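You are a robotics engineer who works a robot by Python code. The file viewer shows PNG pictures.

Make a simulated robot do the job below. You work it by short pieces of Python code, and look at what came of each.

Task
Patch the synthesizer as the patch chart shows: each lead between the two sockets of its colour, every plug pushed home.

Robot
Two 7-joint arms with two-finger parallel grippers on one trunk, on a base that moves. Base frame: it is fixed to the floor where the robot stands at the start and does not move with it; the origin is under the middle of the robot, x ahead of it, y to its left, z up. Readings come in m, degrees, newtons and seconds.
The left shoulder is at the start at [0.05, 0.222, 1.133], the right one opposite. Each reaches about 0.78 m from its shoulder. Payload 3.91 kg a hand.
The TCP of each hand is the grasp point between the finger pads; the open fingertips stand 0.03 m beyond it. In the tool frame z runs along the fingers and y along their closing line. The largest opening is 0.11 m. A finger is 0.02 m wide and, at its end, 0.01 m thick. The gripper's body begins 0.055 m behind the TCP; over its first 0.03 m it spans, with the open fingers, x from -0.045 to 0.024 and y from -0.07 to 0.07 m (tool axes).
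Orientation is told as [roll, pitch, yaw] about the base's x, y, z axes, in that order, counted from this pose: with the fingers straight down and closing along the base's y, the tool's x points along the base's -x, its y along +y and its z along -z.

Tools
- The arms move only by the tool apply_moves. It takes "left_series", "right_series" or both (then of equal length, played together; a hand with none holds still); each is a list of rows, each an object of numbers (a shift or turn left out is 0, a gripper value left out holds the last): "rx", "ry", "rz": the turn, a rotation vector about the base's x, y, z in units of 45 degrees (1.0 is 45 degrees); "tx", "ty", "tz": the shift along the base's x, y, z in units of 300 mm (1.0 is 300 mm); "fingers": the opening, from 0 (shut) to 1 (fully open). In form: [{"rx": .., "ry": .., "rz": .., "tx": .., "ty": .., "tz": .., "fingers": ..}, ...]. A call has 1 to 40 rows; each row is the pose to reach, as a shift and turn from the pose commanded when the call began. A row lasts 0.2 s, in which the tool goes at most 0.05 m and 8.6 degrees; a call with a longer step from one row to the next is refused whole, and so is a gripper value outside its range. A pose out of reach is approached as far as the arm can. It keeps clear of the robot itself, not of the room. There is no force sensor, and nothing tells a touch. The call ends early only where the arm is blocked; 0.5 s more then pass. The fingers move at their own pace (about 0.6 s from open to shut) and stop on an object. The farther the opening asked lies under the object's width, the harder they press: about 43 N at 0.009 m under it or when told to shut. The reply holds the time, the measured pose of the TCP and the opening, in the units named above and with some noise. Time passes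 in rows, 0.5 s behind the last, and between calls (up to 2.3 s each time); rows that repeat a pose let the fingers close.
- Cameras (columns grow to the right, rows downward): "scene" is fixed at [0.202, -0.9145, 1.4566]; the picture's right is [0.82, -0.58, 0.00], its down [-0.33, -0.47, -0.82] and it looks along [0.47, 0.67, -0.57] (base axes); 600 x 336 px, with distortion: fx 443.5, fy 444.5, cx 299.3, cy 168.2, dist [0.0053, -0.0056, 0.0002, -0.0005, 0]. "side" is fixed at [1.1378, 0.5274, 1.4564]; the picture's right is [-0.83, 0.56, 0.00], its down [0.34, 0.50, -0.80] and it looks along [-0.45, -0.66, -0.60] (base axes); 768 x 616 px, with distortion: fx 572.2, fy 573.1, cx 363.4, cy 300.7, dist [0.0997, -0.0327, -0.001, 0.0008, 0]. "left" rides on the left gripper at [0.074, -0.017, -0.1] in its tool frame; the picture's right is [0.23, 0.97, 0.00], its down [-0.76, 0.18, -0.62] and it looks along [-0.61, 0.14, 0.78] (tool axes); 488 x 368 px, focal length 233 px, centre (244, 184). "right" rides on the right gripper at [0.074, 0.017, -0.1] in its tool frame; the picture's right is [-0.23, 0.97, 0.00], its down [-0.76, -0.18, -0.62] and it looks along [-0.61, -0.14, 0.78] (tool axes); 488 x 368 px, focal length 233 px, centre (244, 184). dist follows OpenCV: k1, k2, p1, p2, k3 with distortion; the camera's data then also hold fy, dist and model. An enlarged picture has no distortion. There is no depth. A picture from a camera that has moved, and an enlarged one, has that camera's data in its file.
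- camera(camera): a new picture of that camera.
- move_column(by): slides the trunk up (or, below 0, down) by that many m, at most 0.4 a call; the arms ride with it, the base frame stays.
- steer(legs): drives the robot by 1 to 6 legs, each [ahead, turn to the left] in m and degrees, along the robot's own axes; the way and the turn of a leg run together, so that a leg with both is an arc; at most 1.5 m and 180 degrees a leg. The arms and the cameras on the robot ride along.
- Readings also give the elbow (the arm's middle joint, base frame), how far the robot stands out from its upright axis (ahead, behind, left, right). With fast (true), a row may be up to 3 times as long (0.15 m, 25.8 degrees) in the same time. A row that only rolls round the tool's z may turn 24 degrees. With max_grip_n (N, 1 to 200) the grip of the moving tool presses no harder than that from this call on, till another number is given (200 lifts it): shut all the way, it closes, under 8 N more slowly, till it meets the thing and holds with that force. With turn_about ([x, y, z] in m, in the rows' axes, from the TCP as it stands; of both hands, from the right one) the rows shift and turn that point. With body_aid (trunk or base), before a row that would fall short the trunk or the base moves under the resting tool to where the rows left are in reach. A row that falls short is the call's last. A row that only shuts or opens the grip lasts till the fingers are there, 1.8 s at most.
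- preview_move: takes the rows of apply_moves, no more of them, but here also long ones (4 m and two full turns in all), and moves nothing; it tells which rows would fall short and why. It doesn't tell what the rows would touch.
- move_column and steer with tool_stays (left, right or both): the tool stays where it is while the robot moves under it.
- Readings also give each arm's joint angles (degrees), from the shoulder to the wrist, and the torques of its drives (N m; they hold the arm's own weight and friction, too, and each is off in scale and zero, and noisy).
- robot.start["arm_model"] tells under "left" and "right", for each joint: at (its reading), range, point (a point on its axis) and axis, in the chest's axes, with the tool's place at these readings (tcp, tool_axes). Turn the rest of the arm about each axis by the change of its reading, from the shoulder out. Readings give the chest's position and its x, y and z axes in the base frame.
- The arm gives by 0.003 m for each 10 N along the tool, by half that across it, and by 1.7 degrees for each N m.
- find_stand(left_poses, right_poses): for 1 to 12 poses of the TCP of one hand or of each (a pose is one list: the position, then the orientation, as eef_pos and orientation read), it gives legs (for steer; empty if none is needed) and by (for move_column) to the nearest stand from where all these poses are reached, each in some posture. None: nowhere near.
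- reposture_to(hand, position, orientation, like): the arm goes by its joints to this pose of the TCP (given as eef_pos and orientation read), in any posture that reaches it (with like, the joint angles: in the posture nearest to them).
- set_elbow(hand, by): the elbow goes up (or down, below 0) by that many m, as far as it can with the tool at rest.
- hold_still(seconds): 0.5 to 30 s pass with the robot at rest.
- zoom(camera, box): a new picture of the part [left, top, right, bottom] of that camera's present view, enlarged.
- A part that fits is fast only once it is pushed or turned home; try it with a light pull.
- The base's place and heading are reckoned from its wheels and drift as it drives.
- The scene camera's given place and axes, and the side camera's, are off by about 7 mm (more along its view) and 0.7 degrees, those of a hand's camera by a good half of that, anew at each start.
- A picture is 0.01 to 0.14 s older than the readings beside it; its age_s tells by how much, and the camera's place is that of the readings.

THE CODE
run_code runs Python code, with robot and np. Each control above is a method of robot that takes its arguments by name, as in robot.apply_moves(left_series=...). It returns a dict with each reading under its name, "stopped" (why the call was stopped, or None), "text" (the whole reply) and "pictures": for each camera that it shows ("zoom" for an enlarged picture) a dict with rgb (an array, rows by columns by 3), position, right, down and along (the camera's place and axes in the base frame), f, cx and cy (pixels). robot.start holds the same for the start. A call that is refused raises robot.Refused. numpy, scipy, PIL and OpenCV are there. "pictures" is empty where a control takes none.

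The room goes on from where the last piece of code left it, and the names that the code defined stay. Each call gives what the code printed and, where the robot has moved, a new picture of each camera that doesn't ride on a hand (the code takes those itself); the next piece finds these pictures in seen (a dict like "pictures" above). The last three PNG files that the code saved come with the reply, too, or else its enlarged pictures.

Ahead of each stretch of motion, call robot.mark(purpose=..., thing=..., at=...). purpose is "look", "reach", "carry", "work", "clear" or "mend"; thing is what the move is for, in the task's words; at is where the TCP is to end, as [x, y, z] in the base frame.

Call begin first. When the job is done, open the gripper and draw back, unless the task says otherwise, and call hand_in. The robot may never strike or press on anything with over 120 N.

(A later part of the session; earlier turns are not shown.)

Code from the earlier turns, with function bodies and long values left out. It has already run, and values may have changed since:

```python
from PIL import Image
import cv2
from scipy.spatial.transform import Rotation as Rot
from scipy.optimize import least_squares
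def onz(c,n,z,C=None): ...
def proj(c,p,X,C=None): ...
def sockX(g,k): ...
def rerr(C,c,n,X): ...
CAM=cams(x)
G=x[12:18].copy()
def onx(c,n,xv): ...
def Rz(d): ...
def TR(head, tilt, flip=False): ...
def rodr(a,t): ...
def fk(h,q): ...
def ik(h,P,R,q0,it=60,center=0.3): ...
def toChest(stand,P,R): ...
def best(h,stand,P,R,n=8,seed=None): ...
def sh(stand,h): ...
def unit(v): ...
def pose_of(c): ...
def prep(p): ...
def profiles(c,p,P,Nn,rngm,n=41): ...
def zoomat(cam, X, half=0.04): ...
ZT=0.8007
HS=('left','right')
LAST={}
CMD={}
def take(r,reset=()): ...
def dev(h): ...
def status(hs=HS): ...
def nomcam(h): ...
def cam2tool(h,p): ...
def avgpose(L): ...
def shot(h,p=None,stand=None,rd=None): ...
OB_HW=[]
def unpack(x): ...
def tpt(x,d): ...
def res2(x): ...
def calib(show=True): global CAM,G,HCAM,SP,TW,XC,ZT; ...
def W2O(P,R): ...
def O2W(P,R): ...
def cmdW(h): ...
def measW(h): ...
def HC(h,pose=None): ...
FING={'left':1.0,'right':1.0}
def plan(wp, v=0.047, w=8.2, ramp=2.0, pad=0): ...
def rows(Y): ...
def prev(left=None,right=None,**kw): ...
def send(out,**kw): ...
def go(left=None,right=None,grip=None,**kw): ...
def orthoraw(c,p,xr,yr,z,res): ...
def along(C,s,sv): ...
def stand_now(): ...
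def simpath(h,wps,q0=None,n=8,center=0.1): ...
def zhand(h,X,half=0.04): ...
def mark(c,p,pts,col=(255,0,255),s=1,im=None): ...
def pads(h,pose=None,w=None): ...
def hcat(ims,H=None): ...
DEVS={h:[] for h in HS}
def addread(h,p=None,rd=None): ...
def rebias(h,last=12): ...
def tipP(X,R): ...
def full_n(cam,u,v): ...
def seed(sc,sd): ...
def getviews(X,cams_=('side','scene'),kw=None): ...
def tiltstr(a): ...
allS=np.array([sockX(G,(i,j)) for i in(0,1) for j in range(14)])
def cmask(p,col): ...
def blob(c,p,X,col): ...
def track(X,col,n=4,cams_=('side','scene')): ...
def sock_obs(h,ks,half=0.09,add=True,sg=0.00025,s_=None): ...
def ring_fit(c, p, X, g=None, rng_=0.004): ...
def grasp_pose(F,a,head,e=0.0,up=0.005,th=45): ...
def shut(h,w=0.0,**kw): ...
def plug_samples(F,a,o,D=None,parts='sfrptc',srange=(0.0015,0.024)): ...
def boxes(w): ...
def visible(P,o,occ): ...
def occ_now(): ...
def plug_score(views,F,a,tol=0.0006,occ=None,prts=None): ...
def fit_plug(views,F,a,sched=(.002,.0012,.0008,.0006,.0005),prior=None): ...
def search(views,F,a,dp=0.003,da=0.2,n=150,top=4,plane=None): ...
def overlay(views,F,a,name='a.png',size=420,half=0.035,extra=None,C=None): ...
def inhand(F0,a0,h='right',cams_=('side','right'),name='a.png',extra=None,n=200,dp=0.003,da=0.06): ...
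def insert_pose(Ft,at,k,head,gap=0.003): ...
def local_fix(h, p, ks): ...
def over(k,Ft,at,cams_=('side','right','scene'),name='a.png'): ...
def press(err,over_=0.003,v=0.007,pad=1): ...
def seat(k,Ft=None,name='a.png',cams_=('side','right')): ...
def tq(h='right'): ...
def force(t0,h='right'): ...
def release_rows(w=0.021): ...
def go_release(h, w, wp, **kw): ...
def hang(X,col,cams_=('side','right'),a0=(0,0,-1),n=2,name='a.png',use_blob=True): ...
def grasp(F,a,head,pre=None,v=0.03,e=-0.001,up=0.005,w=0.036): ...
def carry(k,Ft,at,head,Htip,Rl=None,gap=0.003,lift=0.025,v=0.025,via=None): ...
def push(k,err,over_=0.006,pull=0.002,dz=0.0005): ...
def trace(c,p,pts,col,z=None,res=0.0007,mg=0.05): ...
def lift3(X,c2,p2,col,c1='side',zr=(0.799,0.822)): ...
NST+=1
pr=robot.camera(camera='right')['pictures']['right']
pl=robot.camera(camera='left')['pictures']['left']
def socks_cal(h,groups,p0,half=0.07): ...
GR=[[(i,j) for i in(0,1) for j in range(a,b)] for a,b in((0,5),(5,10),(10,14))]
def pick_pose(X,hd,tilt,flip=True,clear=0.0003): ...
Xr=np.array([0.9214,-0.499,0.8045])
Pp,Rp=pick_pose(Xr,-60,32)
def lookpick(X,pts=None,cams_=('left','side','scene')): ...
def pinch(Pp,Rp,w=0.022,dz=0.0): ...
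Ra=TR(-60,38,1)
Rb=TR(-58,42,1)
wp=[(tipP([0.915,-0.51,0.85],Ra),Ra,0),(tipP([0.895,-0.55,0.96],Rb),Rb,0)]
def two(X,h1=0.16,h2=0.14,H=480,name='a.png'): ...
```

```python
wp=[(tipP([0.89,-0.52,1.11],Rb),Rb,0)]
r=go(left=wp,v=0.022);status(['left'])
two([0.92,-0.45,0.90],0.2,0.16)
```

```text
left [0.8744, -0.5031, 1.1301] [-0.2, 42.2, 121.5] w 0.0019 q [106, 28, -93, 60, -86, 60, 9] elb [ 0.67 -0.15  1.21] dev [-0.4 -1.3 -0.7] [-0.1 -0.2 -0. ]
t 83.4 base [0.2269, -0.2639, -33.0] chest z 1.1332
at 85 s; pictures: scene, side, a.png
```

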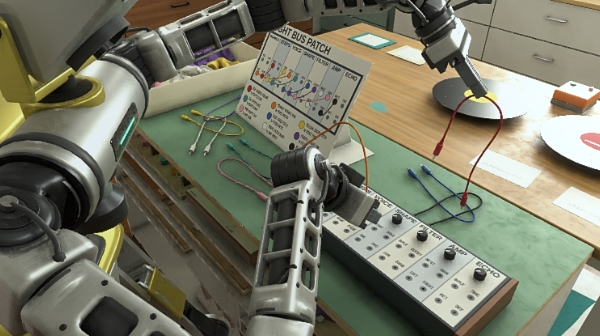

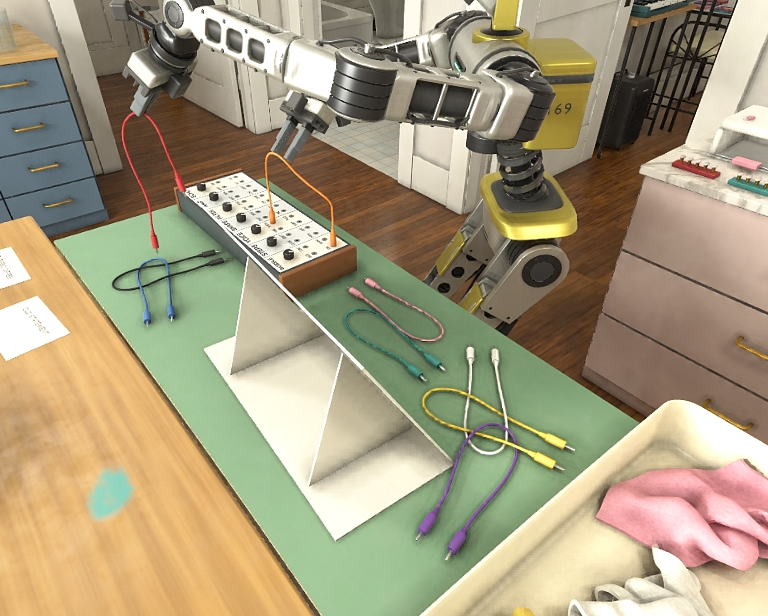

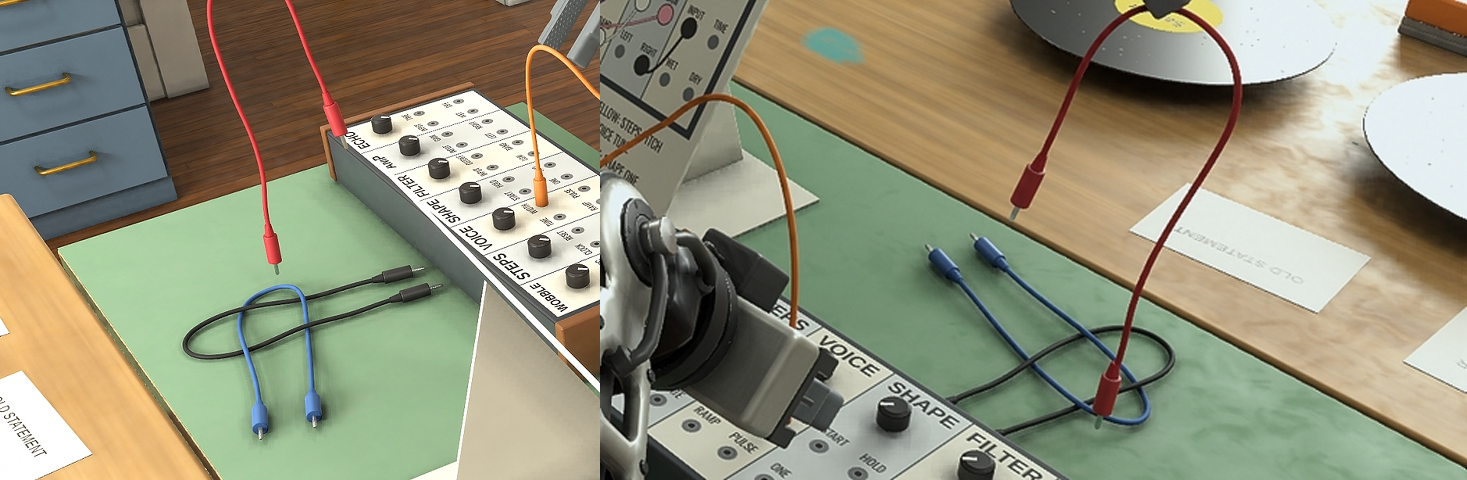

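```python
def Htip(): P,R=cmdW('left');return P+0.028*R[:,2]
XA,_=track(seed((464,199),(154,241)),'red',3);XB_,_=track(seed((438,149),(179,183)),'red',1)
print('A',(XA-Htip()).round(3),'B',(XB_-Htip()).round(3))
Ra=TR(-62,38,1);Rb=TR(-66,38,1)
wp=[(tipP([0.82,-0.52,1.215],Ra),Ra,0),(tipP([0.68,-0.50,1.225],Ra),Ra,0),(tipP([0.615,-0.43,1.21],Rb),Rb,0),(tipP([0.615,-0.36,1.195],Rb),Rb,0)]
simpath('left',[(a,b) for a,b,c in wp])
simpath('right',[(np.array([0.53,-0.44,0.97]),TR(18,45)),(np.array([0.61,-0.39,0.96]),TR(18,45)),(np.array([0.675,-0.365,0.895]),TR(18,45)),(np.array([0.57,-0.30,1.0]),TR(18,45)),(np.array([0.625,-0.34,0.895]),TR(18,45))])
Image.fromarray(np.zeros((8,8,3),np.uint8)).save('a.png')
```

```text
track [ 0.9005 -0.539   0.8543] miss 0.6 sd mm [[4.0, 6.9], [4.4, 9.2]] [3, 3]
track [ 0.8576 -0.4813  0.9807] miss 1.2 sd mm [[0.0, 0.0], [0.0, 0.0]] [1, 1]
A [ 0.011 -0.019 -0.256] B [-0.032  0.039 -0.129]
   [ 0.812 -0.505  1.237] [117, 23, -85, 59, -82, 78, 9] margin 37 err 0.0 elbow [ 0.66 -0.16  1.26]
   [ 0.672 -0.485  1.247] [124, 30, -84, 91, -81, 80, 37] margin 35 err 0.0 elbow [ 0.65 -0.11  1.28]
   [ 0.608 -0.414  1.232] [127, 42, -80, 113, -76, 82, 44] margin 31 err 0.0 elbow [ 0.65 -0.05  1.28]
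   [ 0.608 -0.344  1.217] [126, 56, -76, 123, -72, 84, 41] margin 21 err 0.0 elbow [0.64 0.01 1.24]
   [ 0.53 -0.44  0.97] [67, 32, -76, 137, 43, -76, 51] margin 7 err 0.0 elbow [ 0.28 -0.73  1.03]
   [ 0.61 -0.39  0.96] [71, 15, -81, 118, 41, -72, 51] margin 9 err 0.0 elbow [ 0.35 -0.68  1.04]
   [ 0.675 -0.365  0.895] [66, 6, -85, 98, 35, -61, 46] margin 28 err 0.0 elbow [ 0.37 -0.63  1.01]
   [ 0.57 -0.3   1.  ] [78, -1, -82, 121, 42, -85, 67] margin 22 err 0.0 elbow [ 0.41 -0.62  1.07]
   [ 0.625 -0.34   0.895] [69, 6, -93, 109, 31, -66, 60] margin 24 err 0.0 elbow [ 0.37 -0.64  1.03]
at 90 s; pictures: a.png
```

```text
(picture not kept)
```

```python
def shaped(out,n=5):
    o={}
    for h,Y in out.items():
        y0=np.r_[np.zeros(6),FING[h]];Yp=np.r_[np.repeat([y0],n-1,0),Y,np.repeat(Y[-1:],n-1,0)]
        o[h]=np.array([Yp[i:i+n].mean(0) for i in range(len(Y)+n-1)])
    assert len(o[h])<=40,len(o[h])
    return o
Rw=TR(18,45)
wpL=[(tipP([0.83,-0.525,1.22],Ra),Ra,0),(tipP([0.68,-0.515,1.23],Ra),Ra,0),(tipP([0.62,-0.44,1.215],Rb),Rb,0),(tipP([0.622,-0.365,1.195],Rb),Rb,0)]
wpR=[([0.575,-0.48,0.98],TR(14,45),0.036),([0.555,-0.43,0.97],Rw,0.036),([0.555,-0.42,0.968],Rw,0.036),([0.56,-0.41,0.965],Rw,0.036)]
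robot.mark(purpose='carry',thing='red lead',at=wpL[-1][0].tolist())
r=send(shaped(plan({'left':wpL,'right':wpR},v=0.035,ramp=3)));status()
XA=Htip()+[0.011,-0.019,-0.256]
for i in range(3): XA,V=track(XA,'red',3,('side','right'))
FA,aA=hang(XA,'red',n=3)
```

```text
left [0.6101, -0.3472, 1.2158] [-0.1, 38.1, 113.9] w 0.0011 q [131, 56, -84, 122, -72, 80, 40] elb [0.63 0.02 1.26] dev [-0.5 -1.8 -1.3] [-0.1 -0.1  0.3]
right [0.5551, -0.4065, 0.9645] [-0.2, -45.0, 17.9] w 0.0361 q [62, 22, -74, 130, 39, -79, 48] elb [ 0.31 -0.69  1.01] dev [-0.1 -0.7 -0.5] [-0.1 -0.   0.1]
t 94.7 base [0.2269, -0.2639, -33.0] chest z 1.1357
track [ 0.6352 -0.3808  0.9334] miss 0.2 sd mm [[3.6, 1.3], [3.6, 0.9]] [3, 3]
track [ 0.6324 -0.3813  0.934 ] miss 1.8 sd mm [[3.0, 0.4], [1.2, 1.6]] [3, 3]
track [ 0.636  -0.3795  0.9345] miss 0.9 sd mm [[1.3, 0.2], [1.0, 0.5]] [3, 3]
track [ 0.6347 -0.3779  0.9355] miss 0.4 sd mm [[0.7, 0.1], [0.0, 0.3]] [3, 3]
plug [ 0.6331 -0.3778  0.924 ] tilt x -1.5 y 1.0 score 20.1
at 109 s; pictures: scene, side, a.png
```

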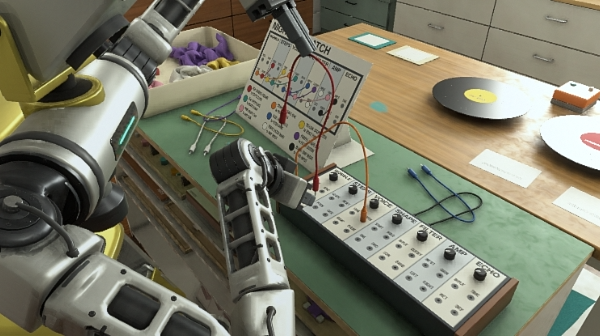

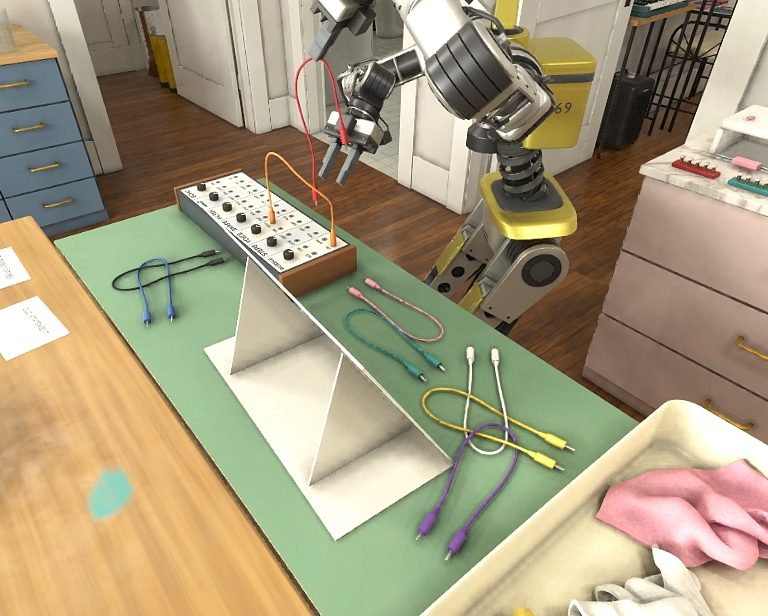

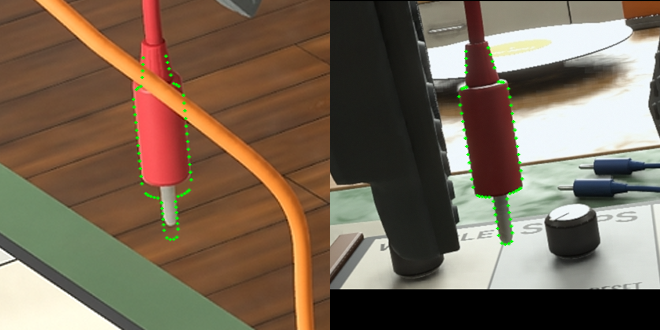

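```python
p1=zoomat('left',Htip(),0.02);p2=zoomat('side',Htip(),0.02)
robot.mark(purpose='reach',thing='first plug of the red lead',at=grasp_pose(FA,aA,18)[0].tolist())
Fm=np.array([0.6345,-0.379,0.9245]);am=unit([-0.02,0.02,-1])
grasp(Fm,am,18,pre=0.03,v=0.035)
print('left width',LAST['left_width'])
F,a,Ft,at,V=inhand(Fm,am)
p3=zoomat('left',Htip(),0.02)
Image.fromarray(hcat([p1['rgb'],p2['rgb'],p3['rgb']],300)).save('b.png')
```

```text
right [0.6171, -0.3802, 0.9578] [2.0, -44.2, 16.4] w 0.0103 q [65, 12, -75, 114, 40, -74, 45] elb [ 0.35 -0.66  1.01] dev [-0.8 -0.3  0.1] [-0.   0.   0.1]
t 114.1 base [0.2269, -0.2639, -33.0] chest z 1.1356
left width 0.0011
plug [ 0.6322 -0.3798  0.9243] tilt x -2.0 y 0.9 score 21.5 in tool [15.8 -0.  31.3] ay -0.000 pitch 45.9
at 114 s; pictures: scene, side, a.png, b.png
```

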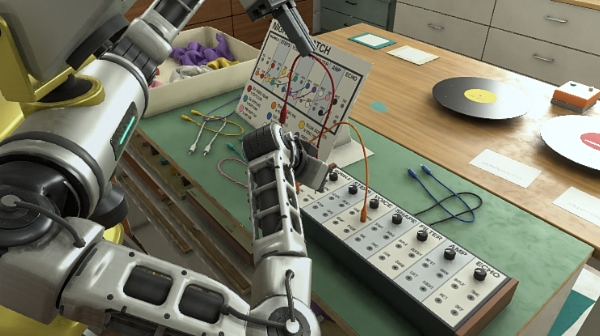

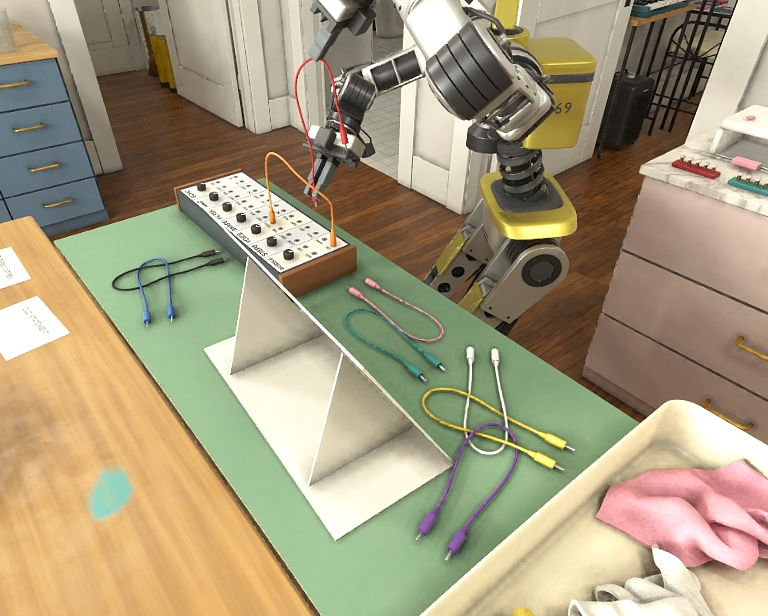

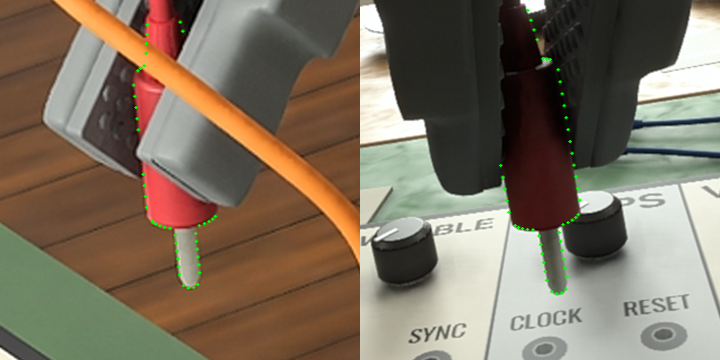

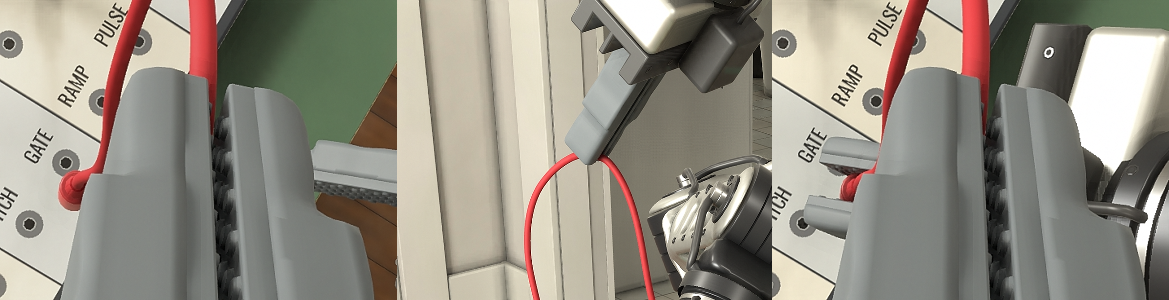

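```python
K1=(1,2)
robot.mark(purpose='carry',thing='red plug to STEPS CLOCK',at=insert_pose(Ft,at,K1,18)[0].tolist())
carry(K1,Ft,at,18,[0.643,-0.335,1.118],lift=0.014,v=0.02)
F,a,Ft,at,V,err=over(K1,Ft,at,cams_=('side','right'))
```

```text
left [0.6314, -0.3168, 1.1397] [0.0, 38.1, 113.9] w 0.0011 q [122, 69, -87, 133, -80, 74, 37] elb [0.63 0.06 1.2 ] dev [-0.4 -1.3 -0.4] [-0.1 -0.   0.2]
right [0.6743, -0.3629, 0.9096] [-0.2, -45.8, 17.9] w 0.0103 q [62, 5, -79, 98, 34, -65, 41] elb [ 0.37 -0.63  1.  ] dev [-0.2 -0.7 -0.9] [-0.2  0.   0.1]
t 116.2 base [0.2269, -0.2639, -33.0] chest z 1.1356
plug [ 0.6905 -0.3621  0.877 ] tilt x -0.2 y -0.0 score 22.5 in tool [15.6 -0.1 32. ] ay 0.000 pitch 46.1
tip - socket mm [0.58 0.12 2.59]
hand-cam socket offsets [(1, 1), (1, 3)] [[-0.1, -0.6], [0.4, -0.6]]
at 116 s; pictures: scene, side, a.png
```

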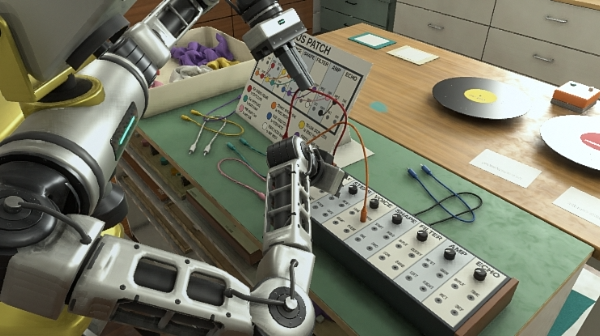

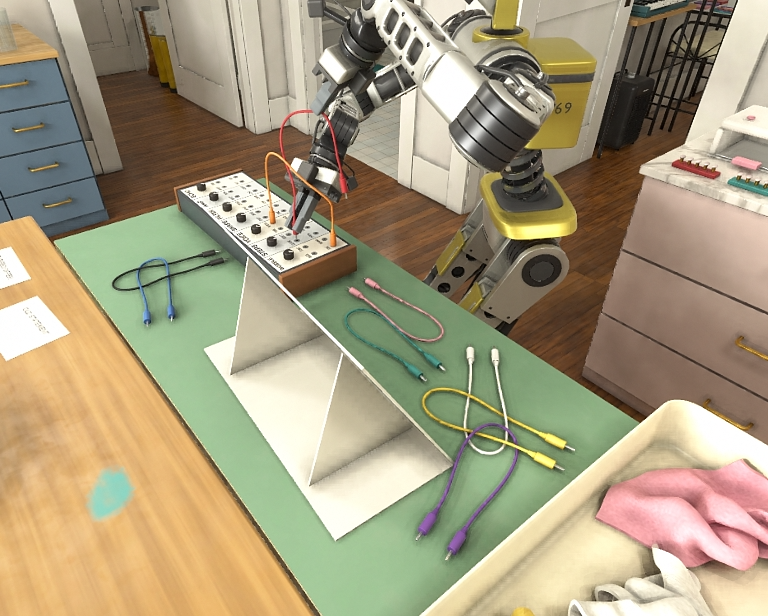

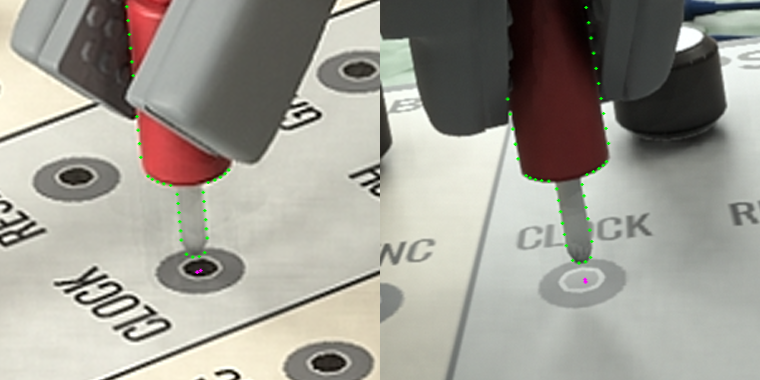

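```python
def over(k,Ft,at,cams_=('side','right'),name='a.png'):
    P,R=cmdW('right');S=sockX(G,k)
    F,a,Ft,at,V=inhand(P+R@Ft,R@at,cams_=cams_,name=None,n=40,dp=0.001,da=0.02)
    tip=F+0.014*a;err=tip-S
    b,used=local_fix('right',V[1][1],[(i,j) for i in(0,1) for j in range(max(0,k[1]-1),min(14,k[1]+2))])
    if len(b):
        v=unit((S-HC('right')[0])[:2]);l=np.array([-v[1],v[0]]);d=unit((CAM['side'][0]-S)[:2]);bl=np.median(b@l);err[:2]+=d*bl/(d@l)
    print('tip - socket mm',((tip-S)*1000).round(2),'with hand-cam sockets',(err*1000).round(2),len(used))
    overlay(V,F,a,name,size=340,half=0.025,extra=[S,[tip[0],tip[1],S[2]]],C=F+0.004*a)
    return F,a,Ft,at,V,err
robot.mark(purpose='work',thing='red plug in STEPS CLOCK',at=(cmdW('right')[0]-[0,0,0.017]).tolist())
home=push(K1,np.array([0.00025,-0.00045,0.0026]))
pB_=zoomat('side',Htip()+[-0.03,0.04,-0.13],0.05);b=blob('side',pB_,Htip()+[-0.03,0.04,-0.13],'red');print(onz('side',b,Htip()[2]-0.129))
```

```text
pressed dev [-0.7 -0.8  5.7] force [ 0.6  2.6 -8.2]
pulled dev [ 0.5 -0.5 -2.2] force [-3.4  1.2  4. ] w 0.0103
[ 0.61767839 -0.29608199  0.989     ]
at 119 s; pictures: scene, side, a.png
```

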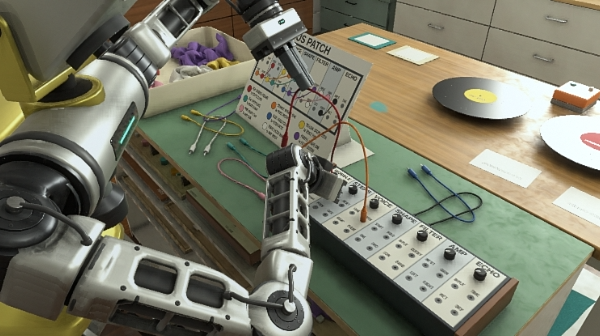

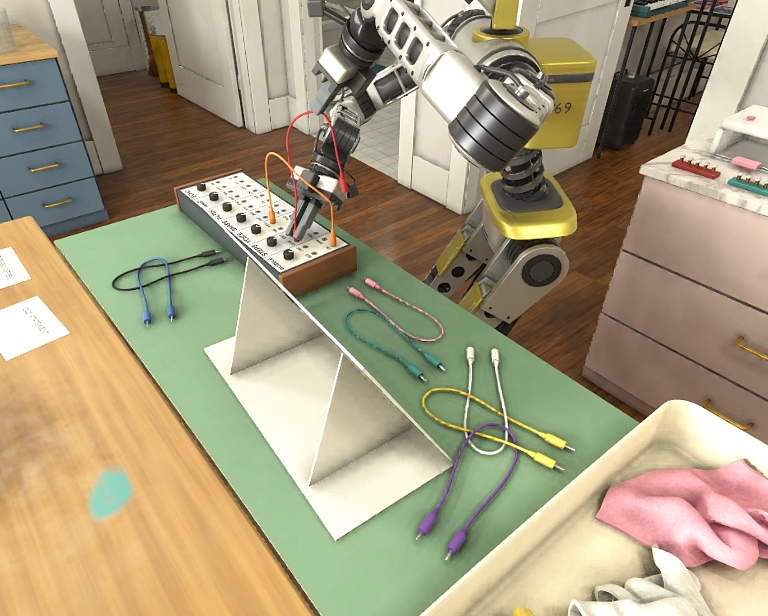

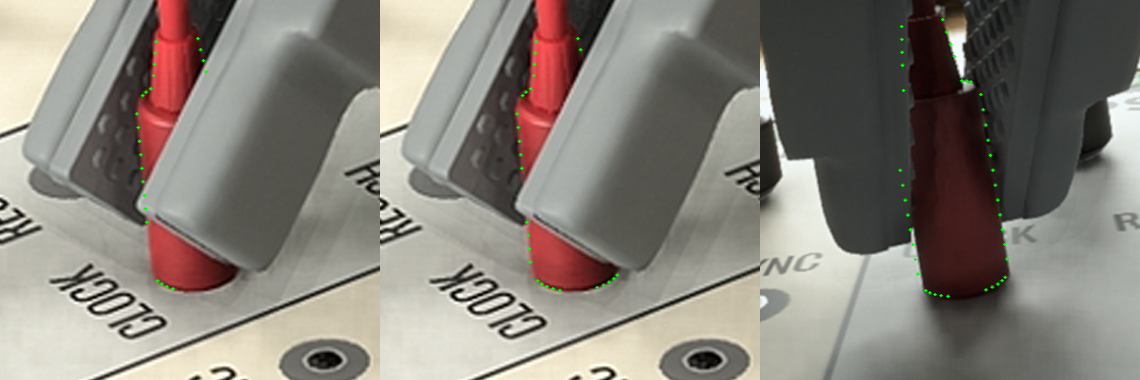

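```python
def to_second(Hn,Rl1,Bpred,a_pred,head,back=0.085,v=0.035,pre=0.04):
    P,R=cmdW('right');fw=unit(R[:,2]*[1,1,0]);Pl,Rl=cmdW('left');a_pred=unit(a_pred)
    Pg,Rg,fwd=grasp_pose(np.array(Bpred)+0.0125*a_pred,a_pred,head);Pl1=tipP(Hn,Rl1)
    robot.mark(purpose='reach',thing='second plug of the lead',at=Pg.tolist())
    Pe=Pg-pre*fwd;P2_=P-back*fw+[0,0,0.045]
    mid=Rot.from_matrix([Rl,Rl1]).mean([.6,.4]).as_matrix()
    go_release('right',0.021,{'right':[(P-0.025*fw+[0,0,0.012],R,0.022),(P2_,R,0.028),(Pe,Rg,0.036)],'left':[(Pl,Rl,0),(Pl+0.4*(Pl1-Pl),mid,0),(Pl1,Rl1,0)]},v=v,ramp=2.5);status()
Hn=np.array([0.638,-0.375,1.10]);Rl1=TR(-72,45,1);Bp=Hn+[-0.02,0.03,-0.133]
simpath('left',[(tipP(Hn,Rl1),Rl1)])
to_second(Hn,Rl1,Bp,[-0.08,0.15,-1],18,back=0.095)
Fb,ab=hang(Bp,'red',a0=[-0.08,0.15,-1])
```

```text
[ 0.632 -0.356  1.12 ] [109, 67, -80, 135, -90, 65, 35] margin 9 err 0.0 elbow [0.64 0.05 1.18]
left [0.6262, -0.3523, 1.1195] [0.0, 45.1, 107.6] w 0.0014 q [118, 67, -91, 136, -89, 61, 35] elb [0.63 0.05 1.2 ] dev [-1.2  0.1 -0.3] [-0.1 -0.  -0.1]
right [0.5625, -0.3613, 0.99] [12.6, -42.7, 8.6] w 0.0361 q [64, 14, -70, 126, 45, -81, 54] elb [ 0.34 -0.67  1.01] dev [-1.  -0.6  1.1] [-0.2 -0.2 -0.2]
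t 121.8 base [0.2269, -0.2639, -33.0] chest z 1.1344
track [ 0.6234 -0.3334  0.9682] miss 1.5 sd mm [[0.0, 0.0], [0.0, 0.0]] [2, 2]
plug [ 0.624  -0.33    0.9559] tilt x -3.9 y 9.7 score 22.4
at 122 s; pictures: scene, side, a.png
```

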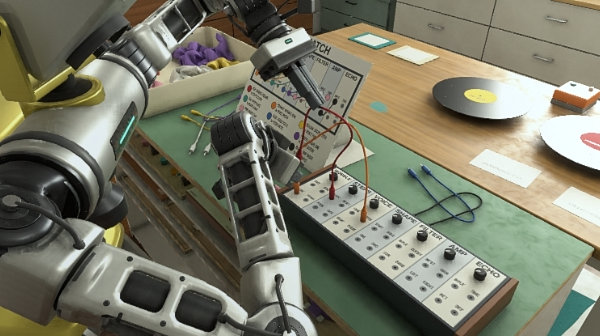

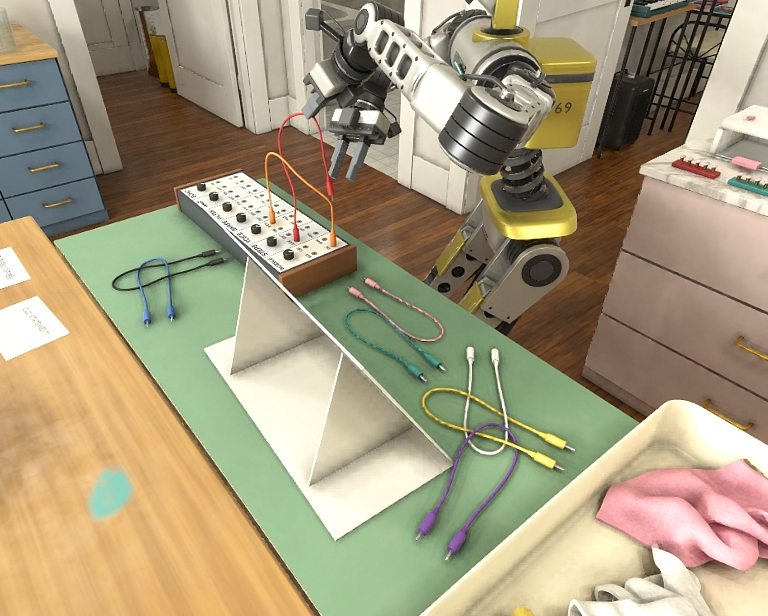

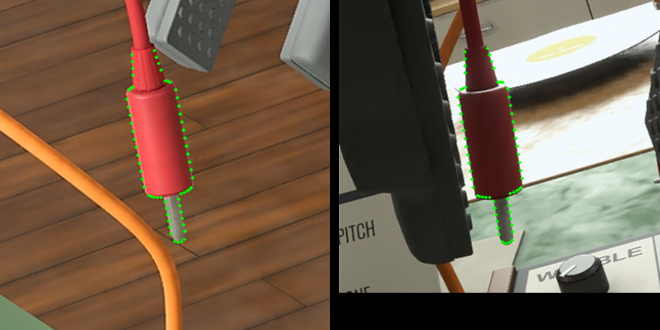

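```python
grasp(Fb,ab,18,pre=0.025)
F,a,Ft,at,V=inhand(Fb,ab)
pC=zoomat('side',[0.68,0.15,0.80],0.11);psC=zoomat('scene',[0.68,0.12,0.80],0.07)
C,s,im=trace('side',pC,[(0.624,0.218),(0.645,0.13),(0.70,0.069),(0.726,0.11),(0.69,0.18),(0.661,0.231)],'yellow',mg=0.06);print(s[-1])
Image.fromarray(im).resize((int(im.shape[1]*1.5),int(im.shape[0]*1.5))).save('b.png')
for sv in(.11,.12,.13,.14,.15):X,hd=along(C,s,sv);Y=lift3(X,'scene',psC,'yellow');print(sv,X.round(4),round(hd),None if Y is None else Y.round(4))
```

```text
right [0.6079, -0.3357, 0.9889] [14.2, -43.5, 7.7] w 0.0099 q [64, 6, -71, 115, 44, -77, 51] elb [ 0.37 -0.64  1.01] dev [-1.2  0.1  0.3] [-0.1 -0.1  0. ]
t 123.8 base [0.2269, -0.2639, -33.0] chest z 1.1344
plug [ 0.6235 -0.3301  0.9564] tilt x -3.8 y 9.7 score 22.0 in tool [13.9  0.2 32.1] ay 0.000 pitch 44.9
0.3704357409018754
0.11 [0.6526 0.1105 0.8027] -70 [0.6551 0.1127 0.8061]
0.12 [0.6565 0.1013 0.8027] -64 [0.6591 0.1036 0.8063]
0.13 [0.6612 0.0925 0.8027] -57 [0.6637 0.0948 0.8061]
0.14 [0.6672 0.0845 0.8027] -49 [0.6695 0.0867 0.8059]
0.15 [0.6743 0.0774 0.8027] -40 [0.6761 0.0792 0.8053]
at 124 s; pictures: scene, side, a.png, b.png
```

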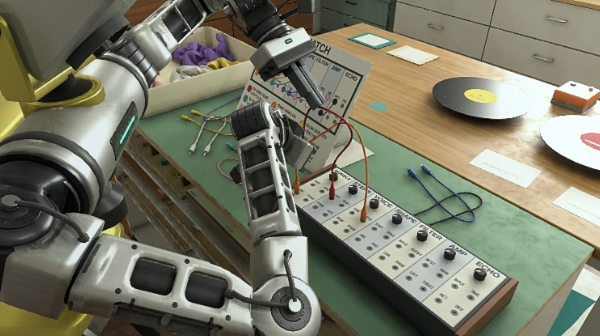

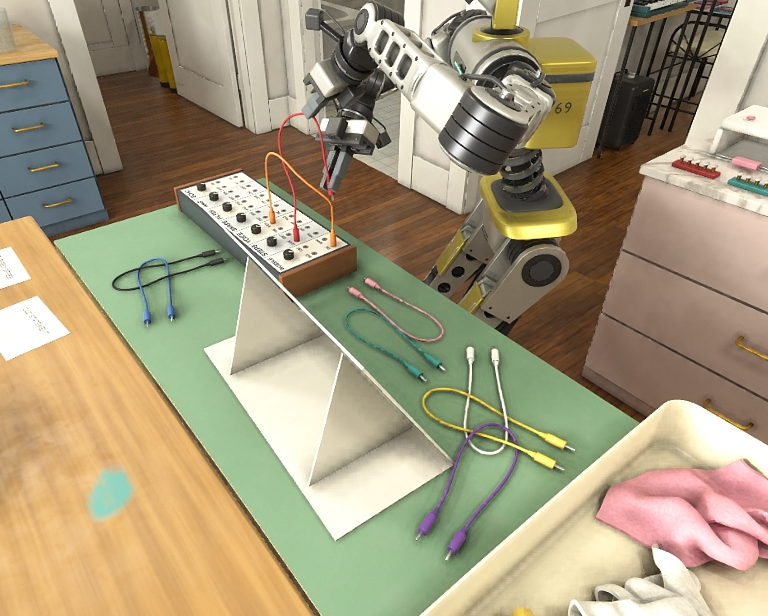

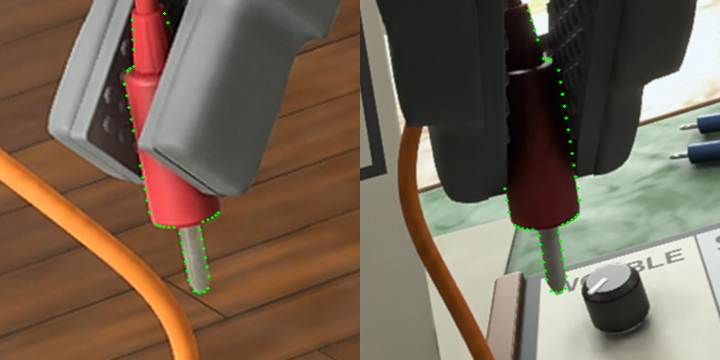

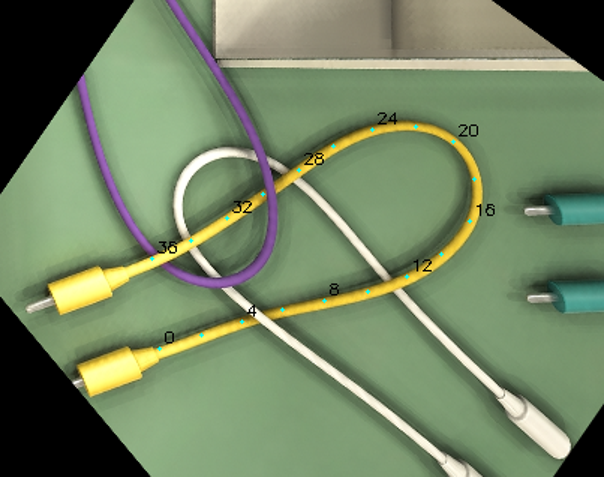

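```python
def handoff(k,Ft,at,head,leftwps,w=0.024,gap=0.003,v=0.045):
    # left lets go and travels on; right carries the second plug above its socket
    Pi,Ri=insert_pose(Ft,at,k,head,gap);P0,R0_=cmdW('right')
    FING['left']=w/0.11
    YL=plan({'left':leftwps},v=v,ramp=2.5)['left'];YR=plan({'right':[(Pi+[0,0,min(0.03,0.5*(P0[2]-Pi[2]))],Ri,None),(Pi,Ri,None)]},v=0.02,ramp=2.5)['right']
    y=np.zeros((1,7));y[0,6]=FING['left'];YL=np.r_[y,YL];YR=np.r_[np.zeros((3,7)),YR];n=max(len(YL),len(YR))
    pad=lambda Y:np.r_[Y,np.repeat(Y[-1:],n-len(Y),0)]
    send({'left':pad(YL),'right':pad(YR)});status()
Xy=np.array([0.6675,0.0895,0.806]);Pp,Rp=pick_pose(Xy,-52,0);Pl,Rl=cmdW('left')
wl=[(Pl+[0.012,0.035,0.04],TR(-72,38,1),0.024),([0.70,-0.15,1.10],TR(-62,15,1),0.024),(Pp+[0.003,-0.01,0.11],Rp,0.022),(Pp+[0,0,0.02],Rp,0.022)]
simpath('left',[(a_,b_) for a_,b_,c_ in wl]+[(Pp,Rp)])
K2=(0,1)
robot.mark(purpose='carry',thing='red plug to WOBBLE SQUARE',at=insert_pose(Ft,at,K2,18)[0].tolist())
handoff(K2,Ft,at,18,wl)
F,a,Ft,at,V,err=over(K2,Ft,at)
```

```text
[ 0.644 -0.321  1.16 ] [116, 68, -78, 128, -75, 77, 26] margin 9 err 0.0 elbow [0.63 0.06 1.19]
   [ 0.7  -0.15  1.1 ] [109, 88, -77, 122, -73, 102, 8] margin 13 err 0.0 elbow [0.57 0.13 1.15]
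   [0.67  0.08  0.941] [74, 125, -83, 118, -85, 80, -26] margin 13 err 0.0 elbow [0.4  0.19 1.18]
   [0.668 0.09  0.851] [58, 120, -92, 114, -87, 55, -26] margin 22 err 0.0 elbow [0.44 0.18 1.2 ]
   [0.668 0.09  0.831] [45, 117, -89, 113, -85, 46, -25] margin 28 err 0.0 elbow [0.47 0.17 1.22]
left [0.6668, 0.0935, 0.8502] [0.2, 0.2, 127.5] w 0.0225 q [94, 124, -110, 114, -99, 75, -28] elb [0.41 0.19 1.12] dev [ 1.1  0.4 -0.8] [-0.3  0.  -0.2]
right [0.6251, -0.3338, 0.9097] [0.1, -45.0, 17.5] w 0.0099 q [61, 5, -83, 108, 30, -72, 50] elb [ 0.37 -0.62  0.99] dev [-0.3  1.6 -0.2] [ 0.1 -0.  -0.1]
t 128.0 base [0.2269, -0.2639, -33.0] chest z 1.1339
plug [ 0.6415 -0.3352  0.8762] tilt x 0.1 y 0.1 score 19.7 in tool [15.   0.2 32.7] ay 0.001 pitch 44.8
tip - socket mm [-0.38 -0.11  1.8 ] with hand-cam sockets [0.59 1.59 1.8 ] 1
at 128 s; pictures: scene, side, a.png
```

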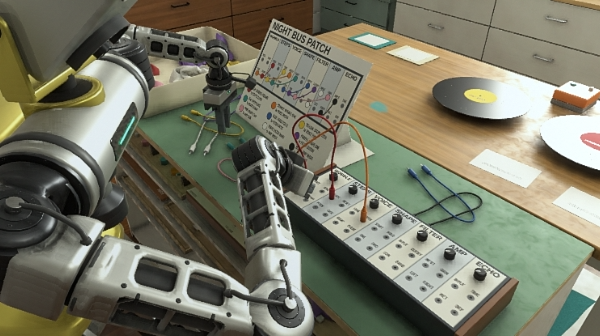

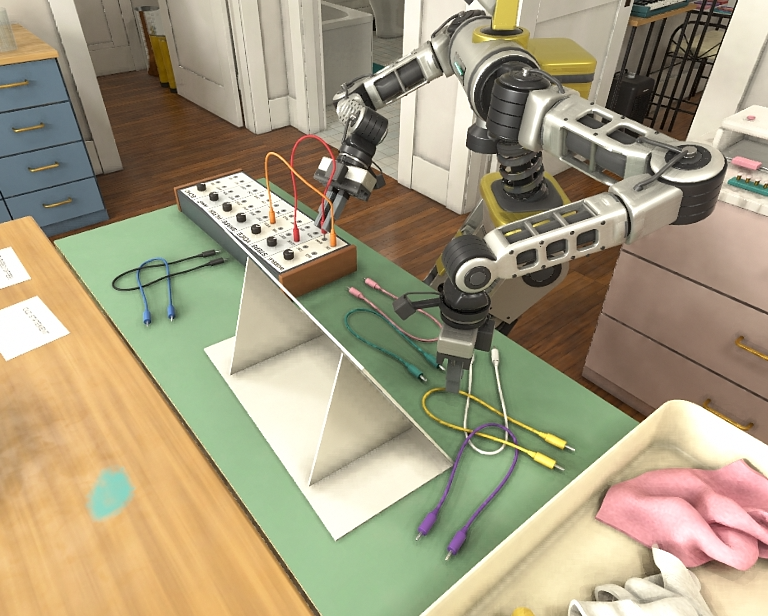

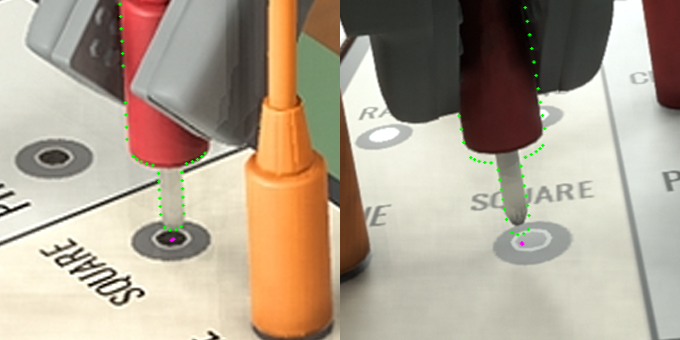

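```python
def over(k,Ft,at,name='a.png'):
    # plug's seat in the hand is known; find the hand's true shift from the side view of the plug and the hand camera's view of the sockets
    P,R=cmdW('right');S=sockX(G,k);F0=P+R@Ft;a0=R@at
    V=getviews(F0+0.004*a0,('side','right'));addread('right',V[1][1]);o,Rc=HC('right')
    obs=[]
    for kk in[(i,j) for i in(0,1) for j in range(max(0,k[1]-1),min(14,k[1]+2))]:
        n=ring_fit((o,Rc),V[1][1],sockX(G,kk),rng_=0.004)
        if n is not None: obs.append((kk,n))
    Fs,as_=F0,a0;best_=[]
    b1=CAM['side'][1][:,0];b2=CAM['side'][1][:,1]
    for u in np.arange(-.003,.0031,.0005):
        for v_ in np.arange(-.003,.0031,.0005): best_.append((plug_score(V[:1],F0+u*b1+v_*b2,a0,0.0004),u,v_))
    _,u,v_=max(best_);bb=[]
    for du in np.arange(-.0004,.00041,.0001):
        for dv in np.arange(-.0004,.00041,.0001): bb.append((plug_score(V[:1],F0+(u+du)*b1+(v_+dv)*b2,a0,0.0001),u+du,v_+dv))
    sc,u,v_=max(bb);Fs=F0+u*b1+v_*b2;ds=unit(Fs-CAM['side'][0]);M=np.eye(3)-np.outer(ds,ds)
    def rs_(t):
        r=[M@(F0+t-Fs)/0.00025,t/0.0015]
        for kk,n in obs:
            e=rerr({0:(o+t,Rc)},0,n,sockX(G,kk));r.append(e/[0.0002,0.0005]/np.sqrt(len(obs)))
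        return np.concatenate(r)
    t=least_squares(rs_,np.zeros(3),x_scale=1e-3).x;F=F0+t;err=F+0.014*a0-S
    print('hand shift',(t*1000).round(2),'tip - socket mm',(err*1000).round(2),'sockets',[kk for kk,n in obs],'score %.1f'%sc,'res',np.abs(rs_(t)).max().round(1))
    V[1]=((o+t,Rc),)+V[1][1:]
    overlay(V,F,a0,name,size=340,half=0.025,extra=[S,S+err*[1,1,0]],C=F+0.004*a0)
    return err
Ft=np.array([0.0139,0.0001,0.0321]);at=unit([np.sin(np.radians(44.9)),0,np.cos(np.radians(44.9))])
err=over(K2,Ft,at)
def seats(ks,name='b.png',cam='side',size=200,half=0.012):
    T=[]
    for k in ks:
        S=sockX(G,k);p=zoomat(cam,S,0.02);T.append(overlay([(cam,p,dict(parts='f'))],S,np.array([0,0,-1.]),None,size=size,half=half,C=S+[0,0,0.004]))
    n=6;T+=[T[0]*0]*(-len(T)%n if len(T)>n else 0)
    Image.fromarray(np.vstack([np.hstack(T[i:i+n]) for i in range(0,len(T),n)])).save(name)
seats([(0,0),(1,2),(1,5)],size=300)
```

```text
hand shift [ 0.26  1.44 -0.06] tip - socket mm [0.26 1.36 2.98] sockets [(0, 2)] score 22.1 res 1.0
at 128 s; pictures: a.png, b.png
```

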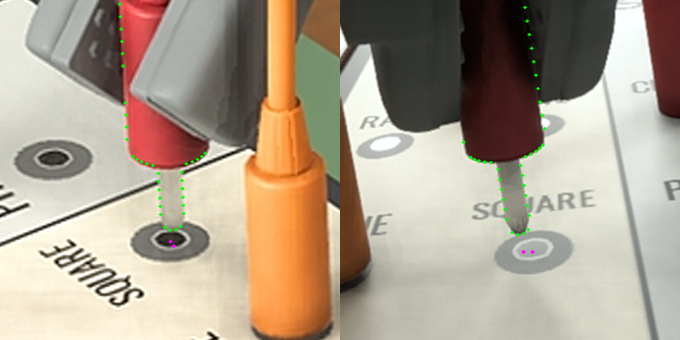

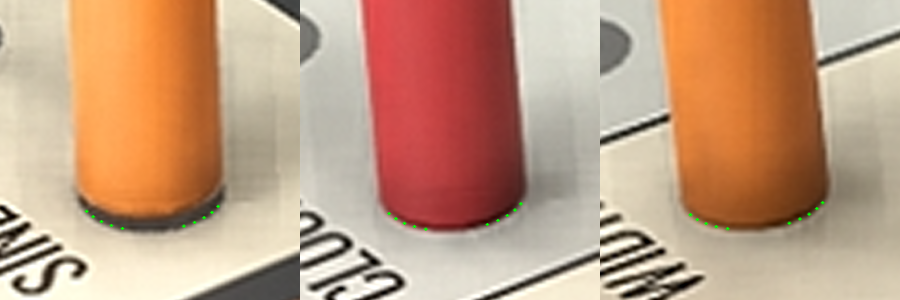

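```python
import os,glob,json
fs=sorted(glob.glob('**/*zoom*.png',recursive=True));print(len(fs),fs[-3:],os.getcwd())
print(Image.open(fs[-1]).info)
Image.fromarray(np.zeros((8,8,3),np.uint8)).save('a.png')
```

```text
179 ['pics/258_zoom.png', 'pics/259_zoom.png', 'pics/260_zoom.png'] /workdir/runs/start0
{}
at 128 s; pictures: a.png
```

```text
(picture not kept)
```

```python
print(sorted(os.listdir('pics'))[-12:])
print(pB_['f'],proj('side',pB_,sockX(G,(0,0))),pB_['rgb'].shape)
sz=[(f,Image.open(f).size) for f in fs if int(f[5:8])>150]
sd=[f for f,s_ in sz if s_==(768,614)];print(len(sd))
T=[]
for f in sd:
    im=cv2.resize(np.array(Image.open(f).convert('RGB')),(192,154),interpolation=cv2.INTER_AREA);cv2.putText(im,f[5:8],(2,14),0,.5,(255,255,0),1);T.append(im)
T+=[T[0]*0]*(-len(T)%8);Image.fromarray(np.vstack([np.hstack(T[i:i+8]) for i in range(0,len(T),8)])).save('a.png')
```

```text
['255_side.json', '255_side.png', '256_zoom.json', '256_zoom.png', '257_zoom.json', '257_zoom.png', '258_zoom.json', '258_zoom.png', '259_zoom.json', '259_zoom.png', '260_zoom.json', '260_zoom.png']
3442.4 [313.69534858 674.2875263 ] (614, 768, 3)
38
at 128 s; pictures: a.png
```

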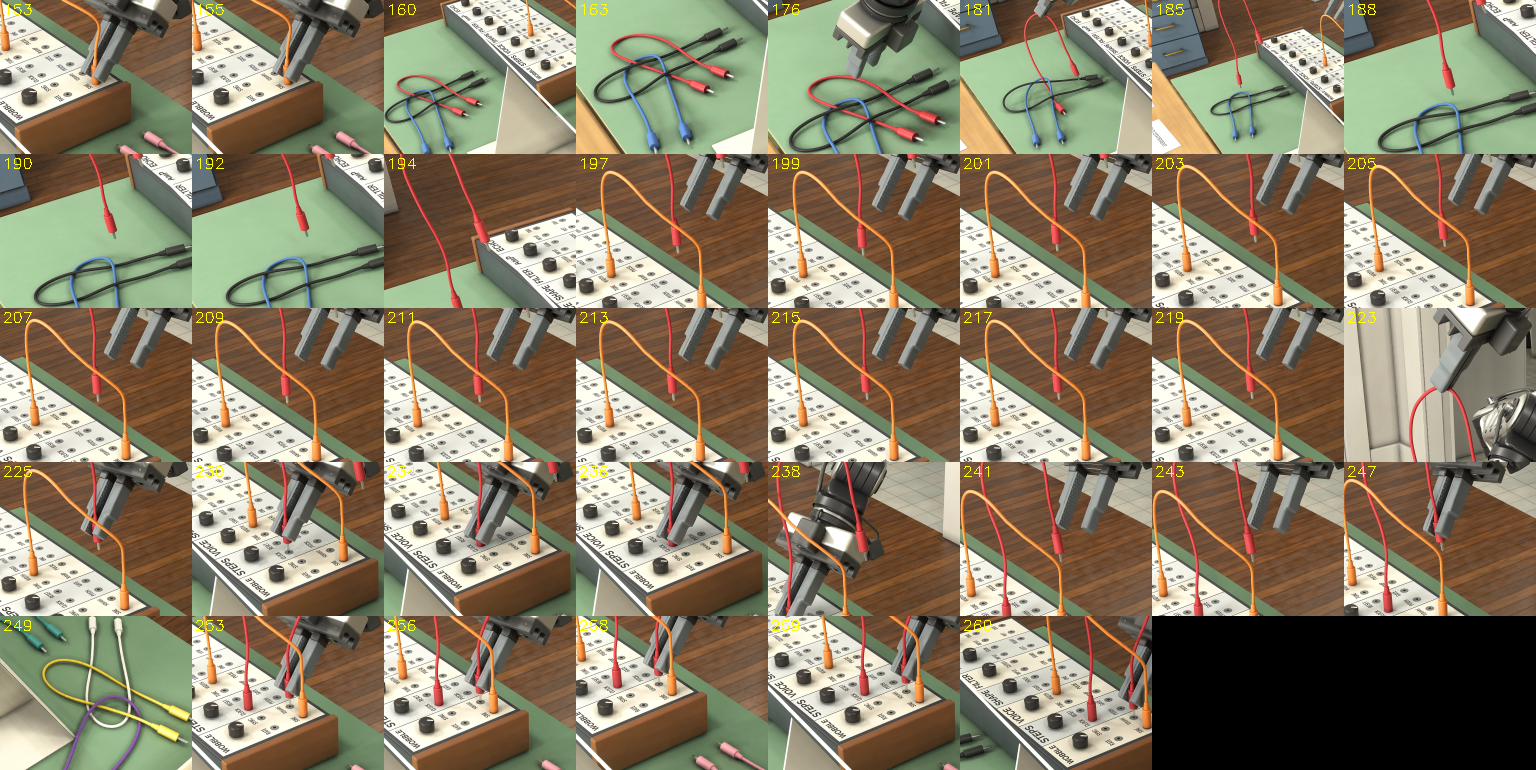

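```python
def load(n):
    j=json.load(open('pics/%03d_zoom.json'%n));j['rgb']=np.array(Image.open('pics/%03d_zoom.png'%n).convert('RGB'));return j
S=sockX(G,(0,0));T=[]
for n in(153,155,203,225,236,258):
    p=load(n);T.append(overlay([('side',p,dict(parts='f'))],S,np.array([0,0,-1.]),None,size=220,half=0.012,C=S+[0,0,0.004]))
Image.fromarray(np.hstack(T)).save('a.png')
```

```text
at 128 s; pictures: a.png
```

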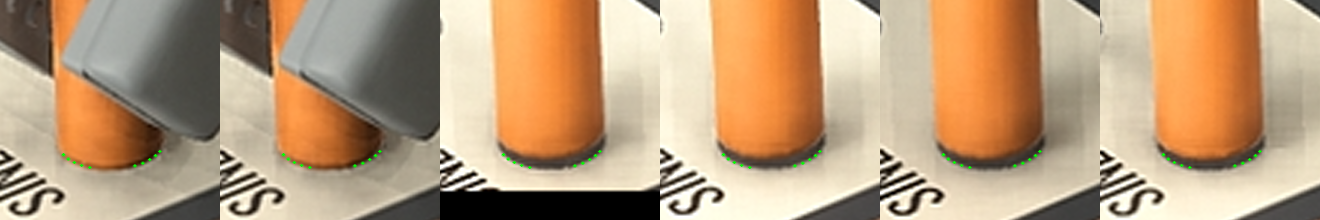

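```python
robot.mark(purpose='work',thing='red plug in WOBBLE SQUARE',at=(cmdW('right')[0]-[0,0,0.017]).tolist())
home=push(K2,err,pull=0.0013,dz=0.0002)
```

```text
pressed dev [-0.5  0.1  4.9] force [  2.2   1.4 -10. ]
pulled dev [ 0.9  0.4 -2.3] force [ 1.3 -1.3  1.8] w 0.0099
at 130 s; pictures: scene, side, a.png
```

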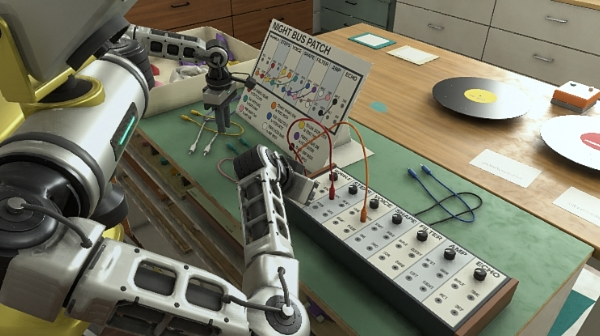

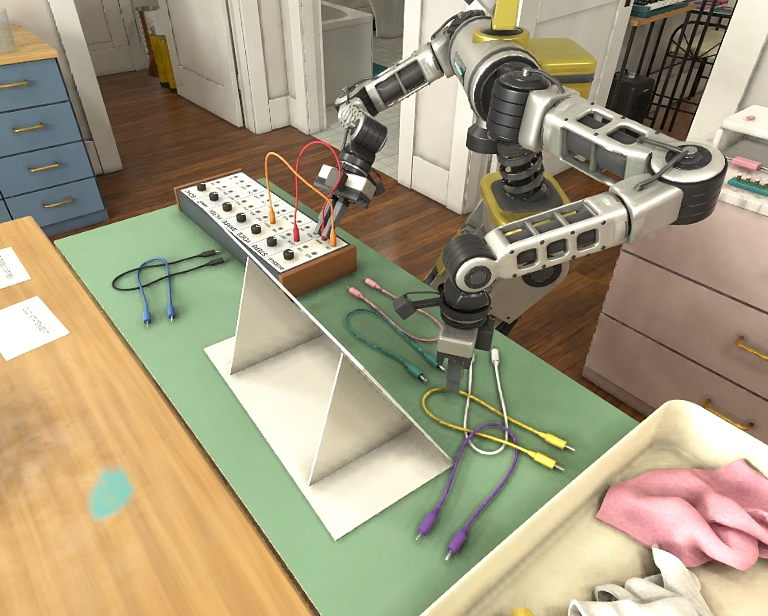

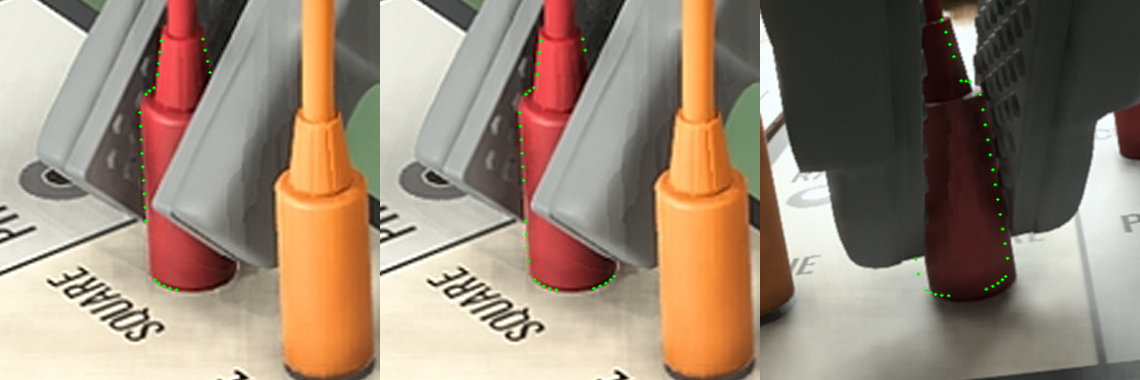

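```python
P,R=cmdW('right');fw=unit(R[:,2]*[1,1,0]);d=sockX(G,(0,0))-sockX(G,(0,1));Pg=home+d+[0,0,0.0013]
robot.mark(purpose='mend',thing='orange plug in WOBBLE SINE',at=Pg.tolist())
r=go_release('right',0.018,{'right':[(home-0.028*fw+[0,0,0.006],R,0.018),(home+d/2-0.036*fw+[0,0,0.008],R,0.018),(Pg-0.028*fw+[0,0,0.004],R,0.018),(Pg,R,0.018)]},v=0.016);status(['right'])
seat((0,0));seats([(0,0),(0,1),(1,2),(1,5)])
```

```text
right [0.6222, -0.3064, 0.8943] [-0.1, -45.0, 17.7] w 0.0179 q [59, 1, -86, 106, 26, -72, 52] elb [ 0.37 -0.6   0.98] dev [-1.   0.   0.2] [-0.  -0.1 -0. ]
t 132.9 base [0.2269, -0.2639, -33.0] chest z 1.1333
at 133 s; pictures: scene, side, a.png, b.png
```

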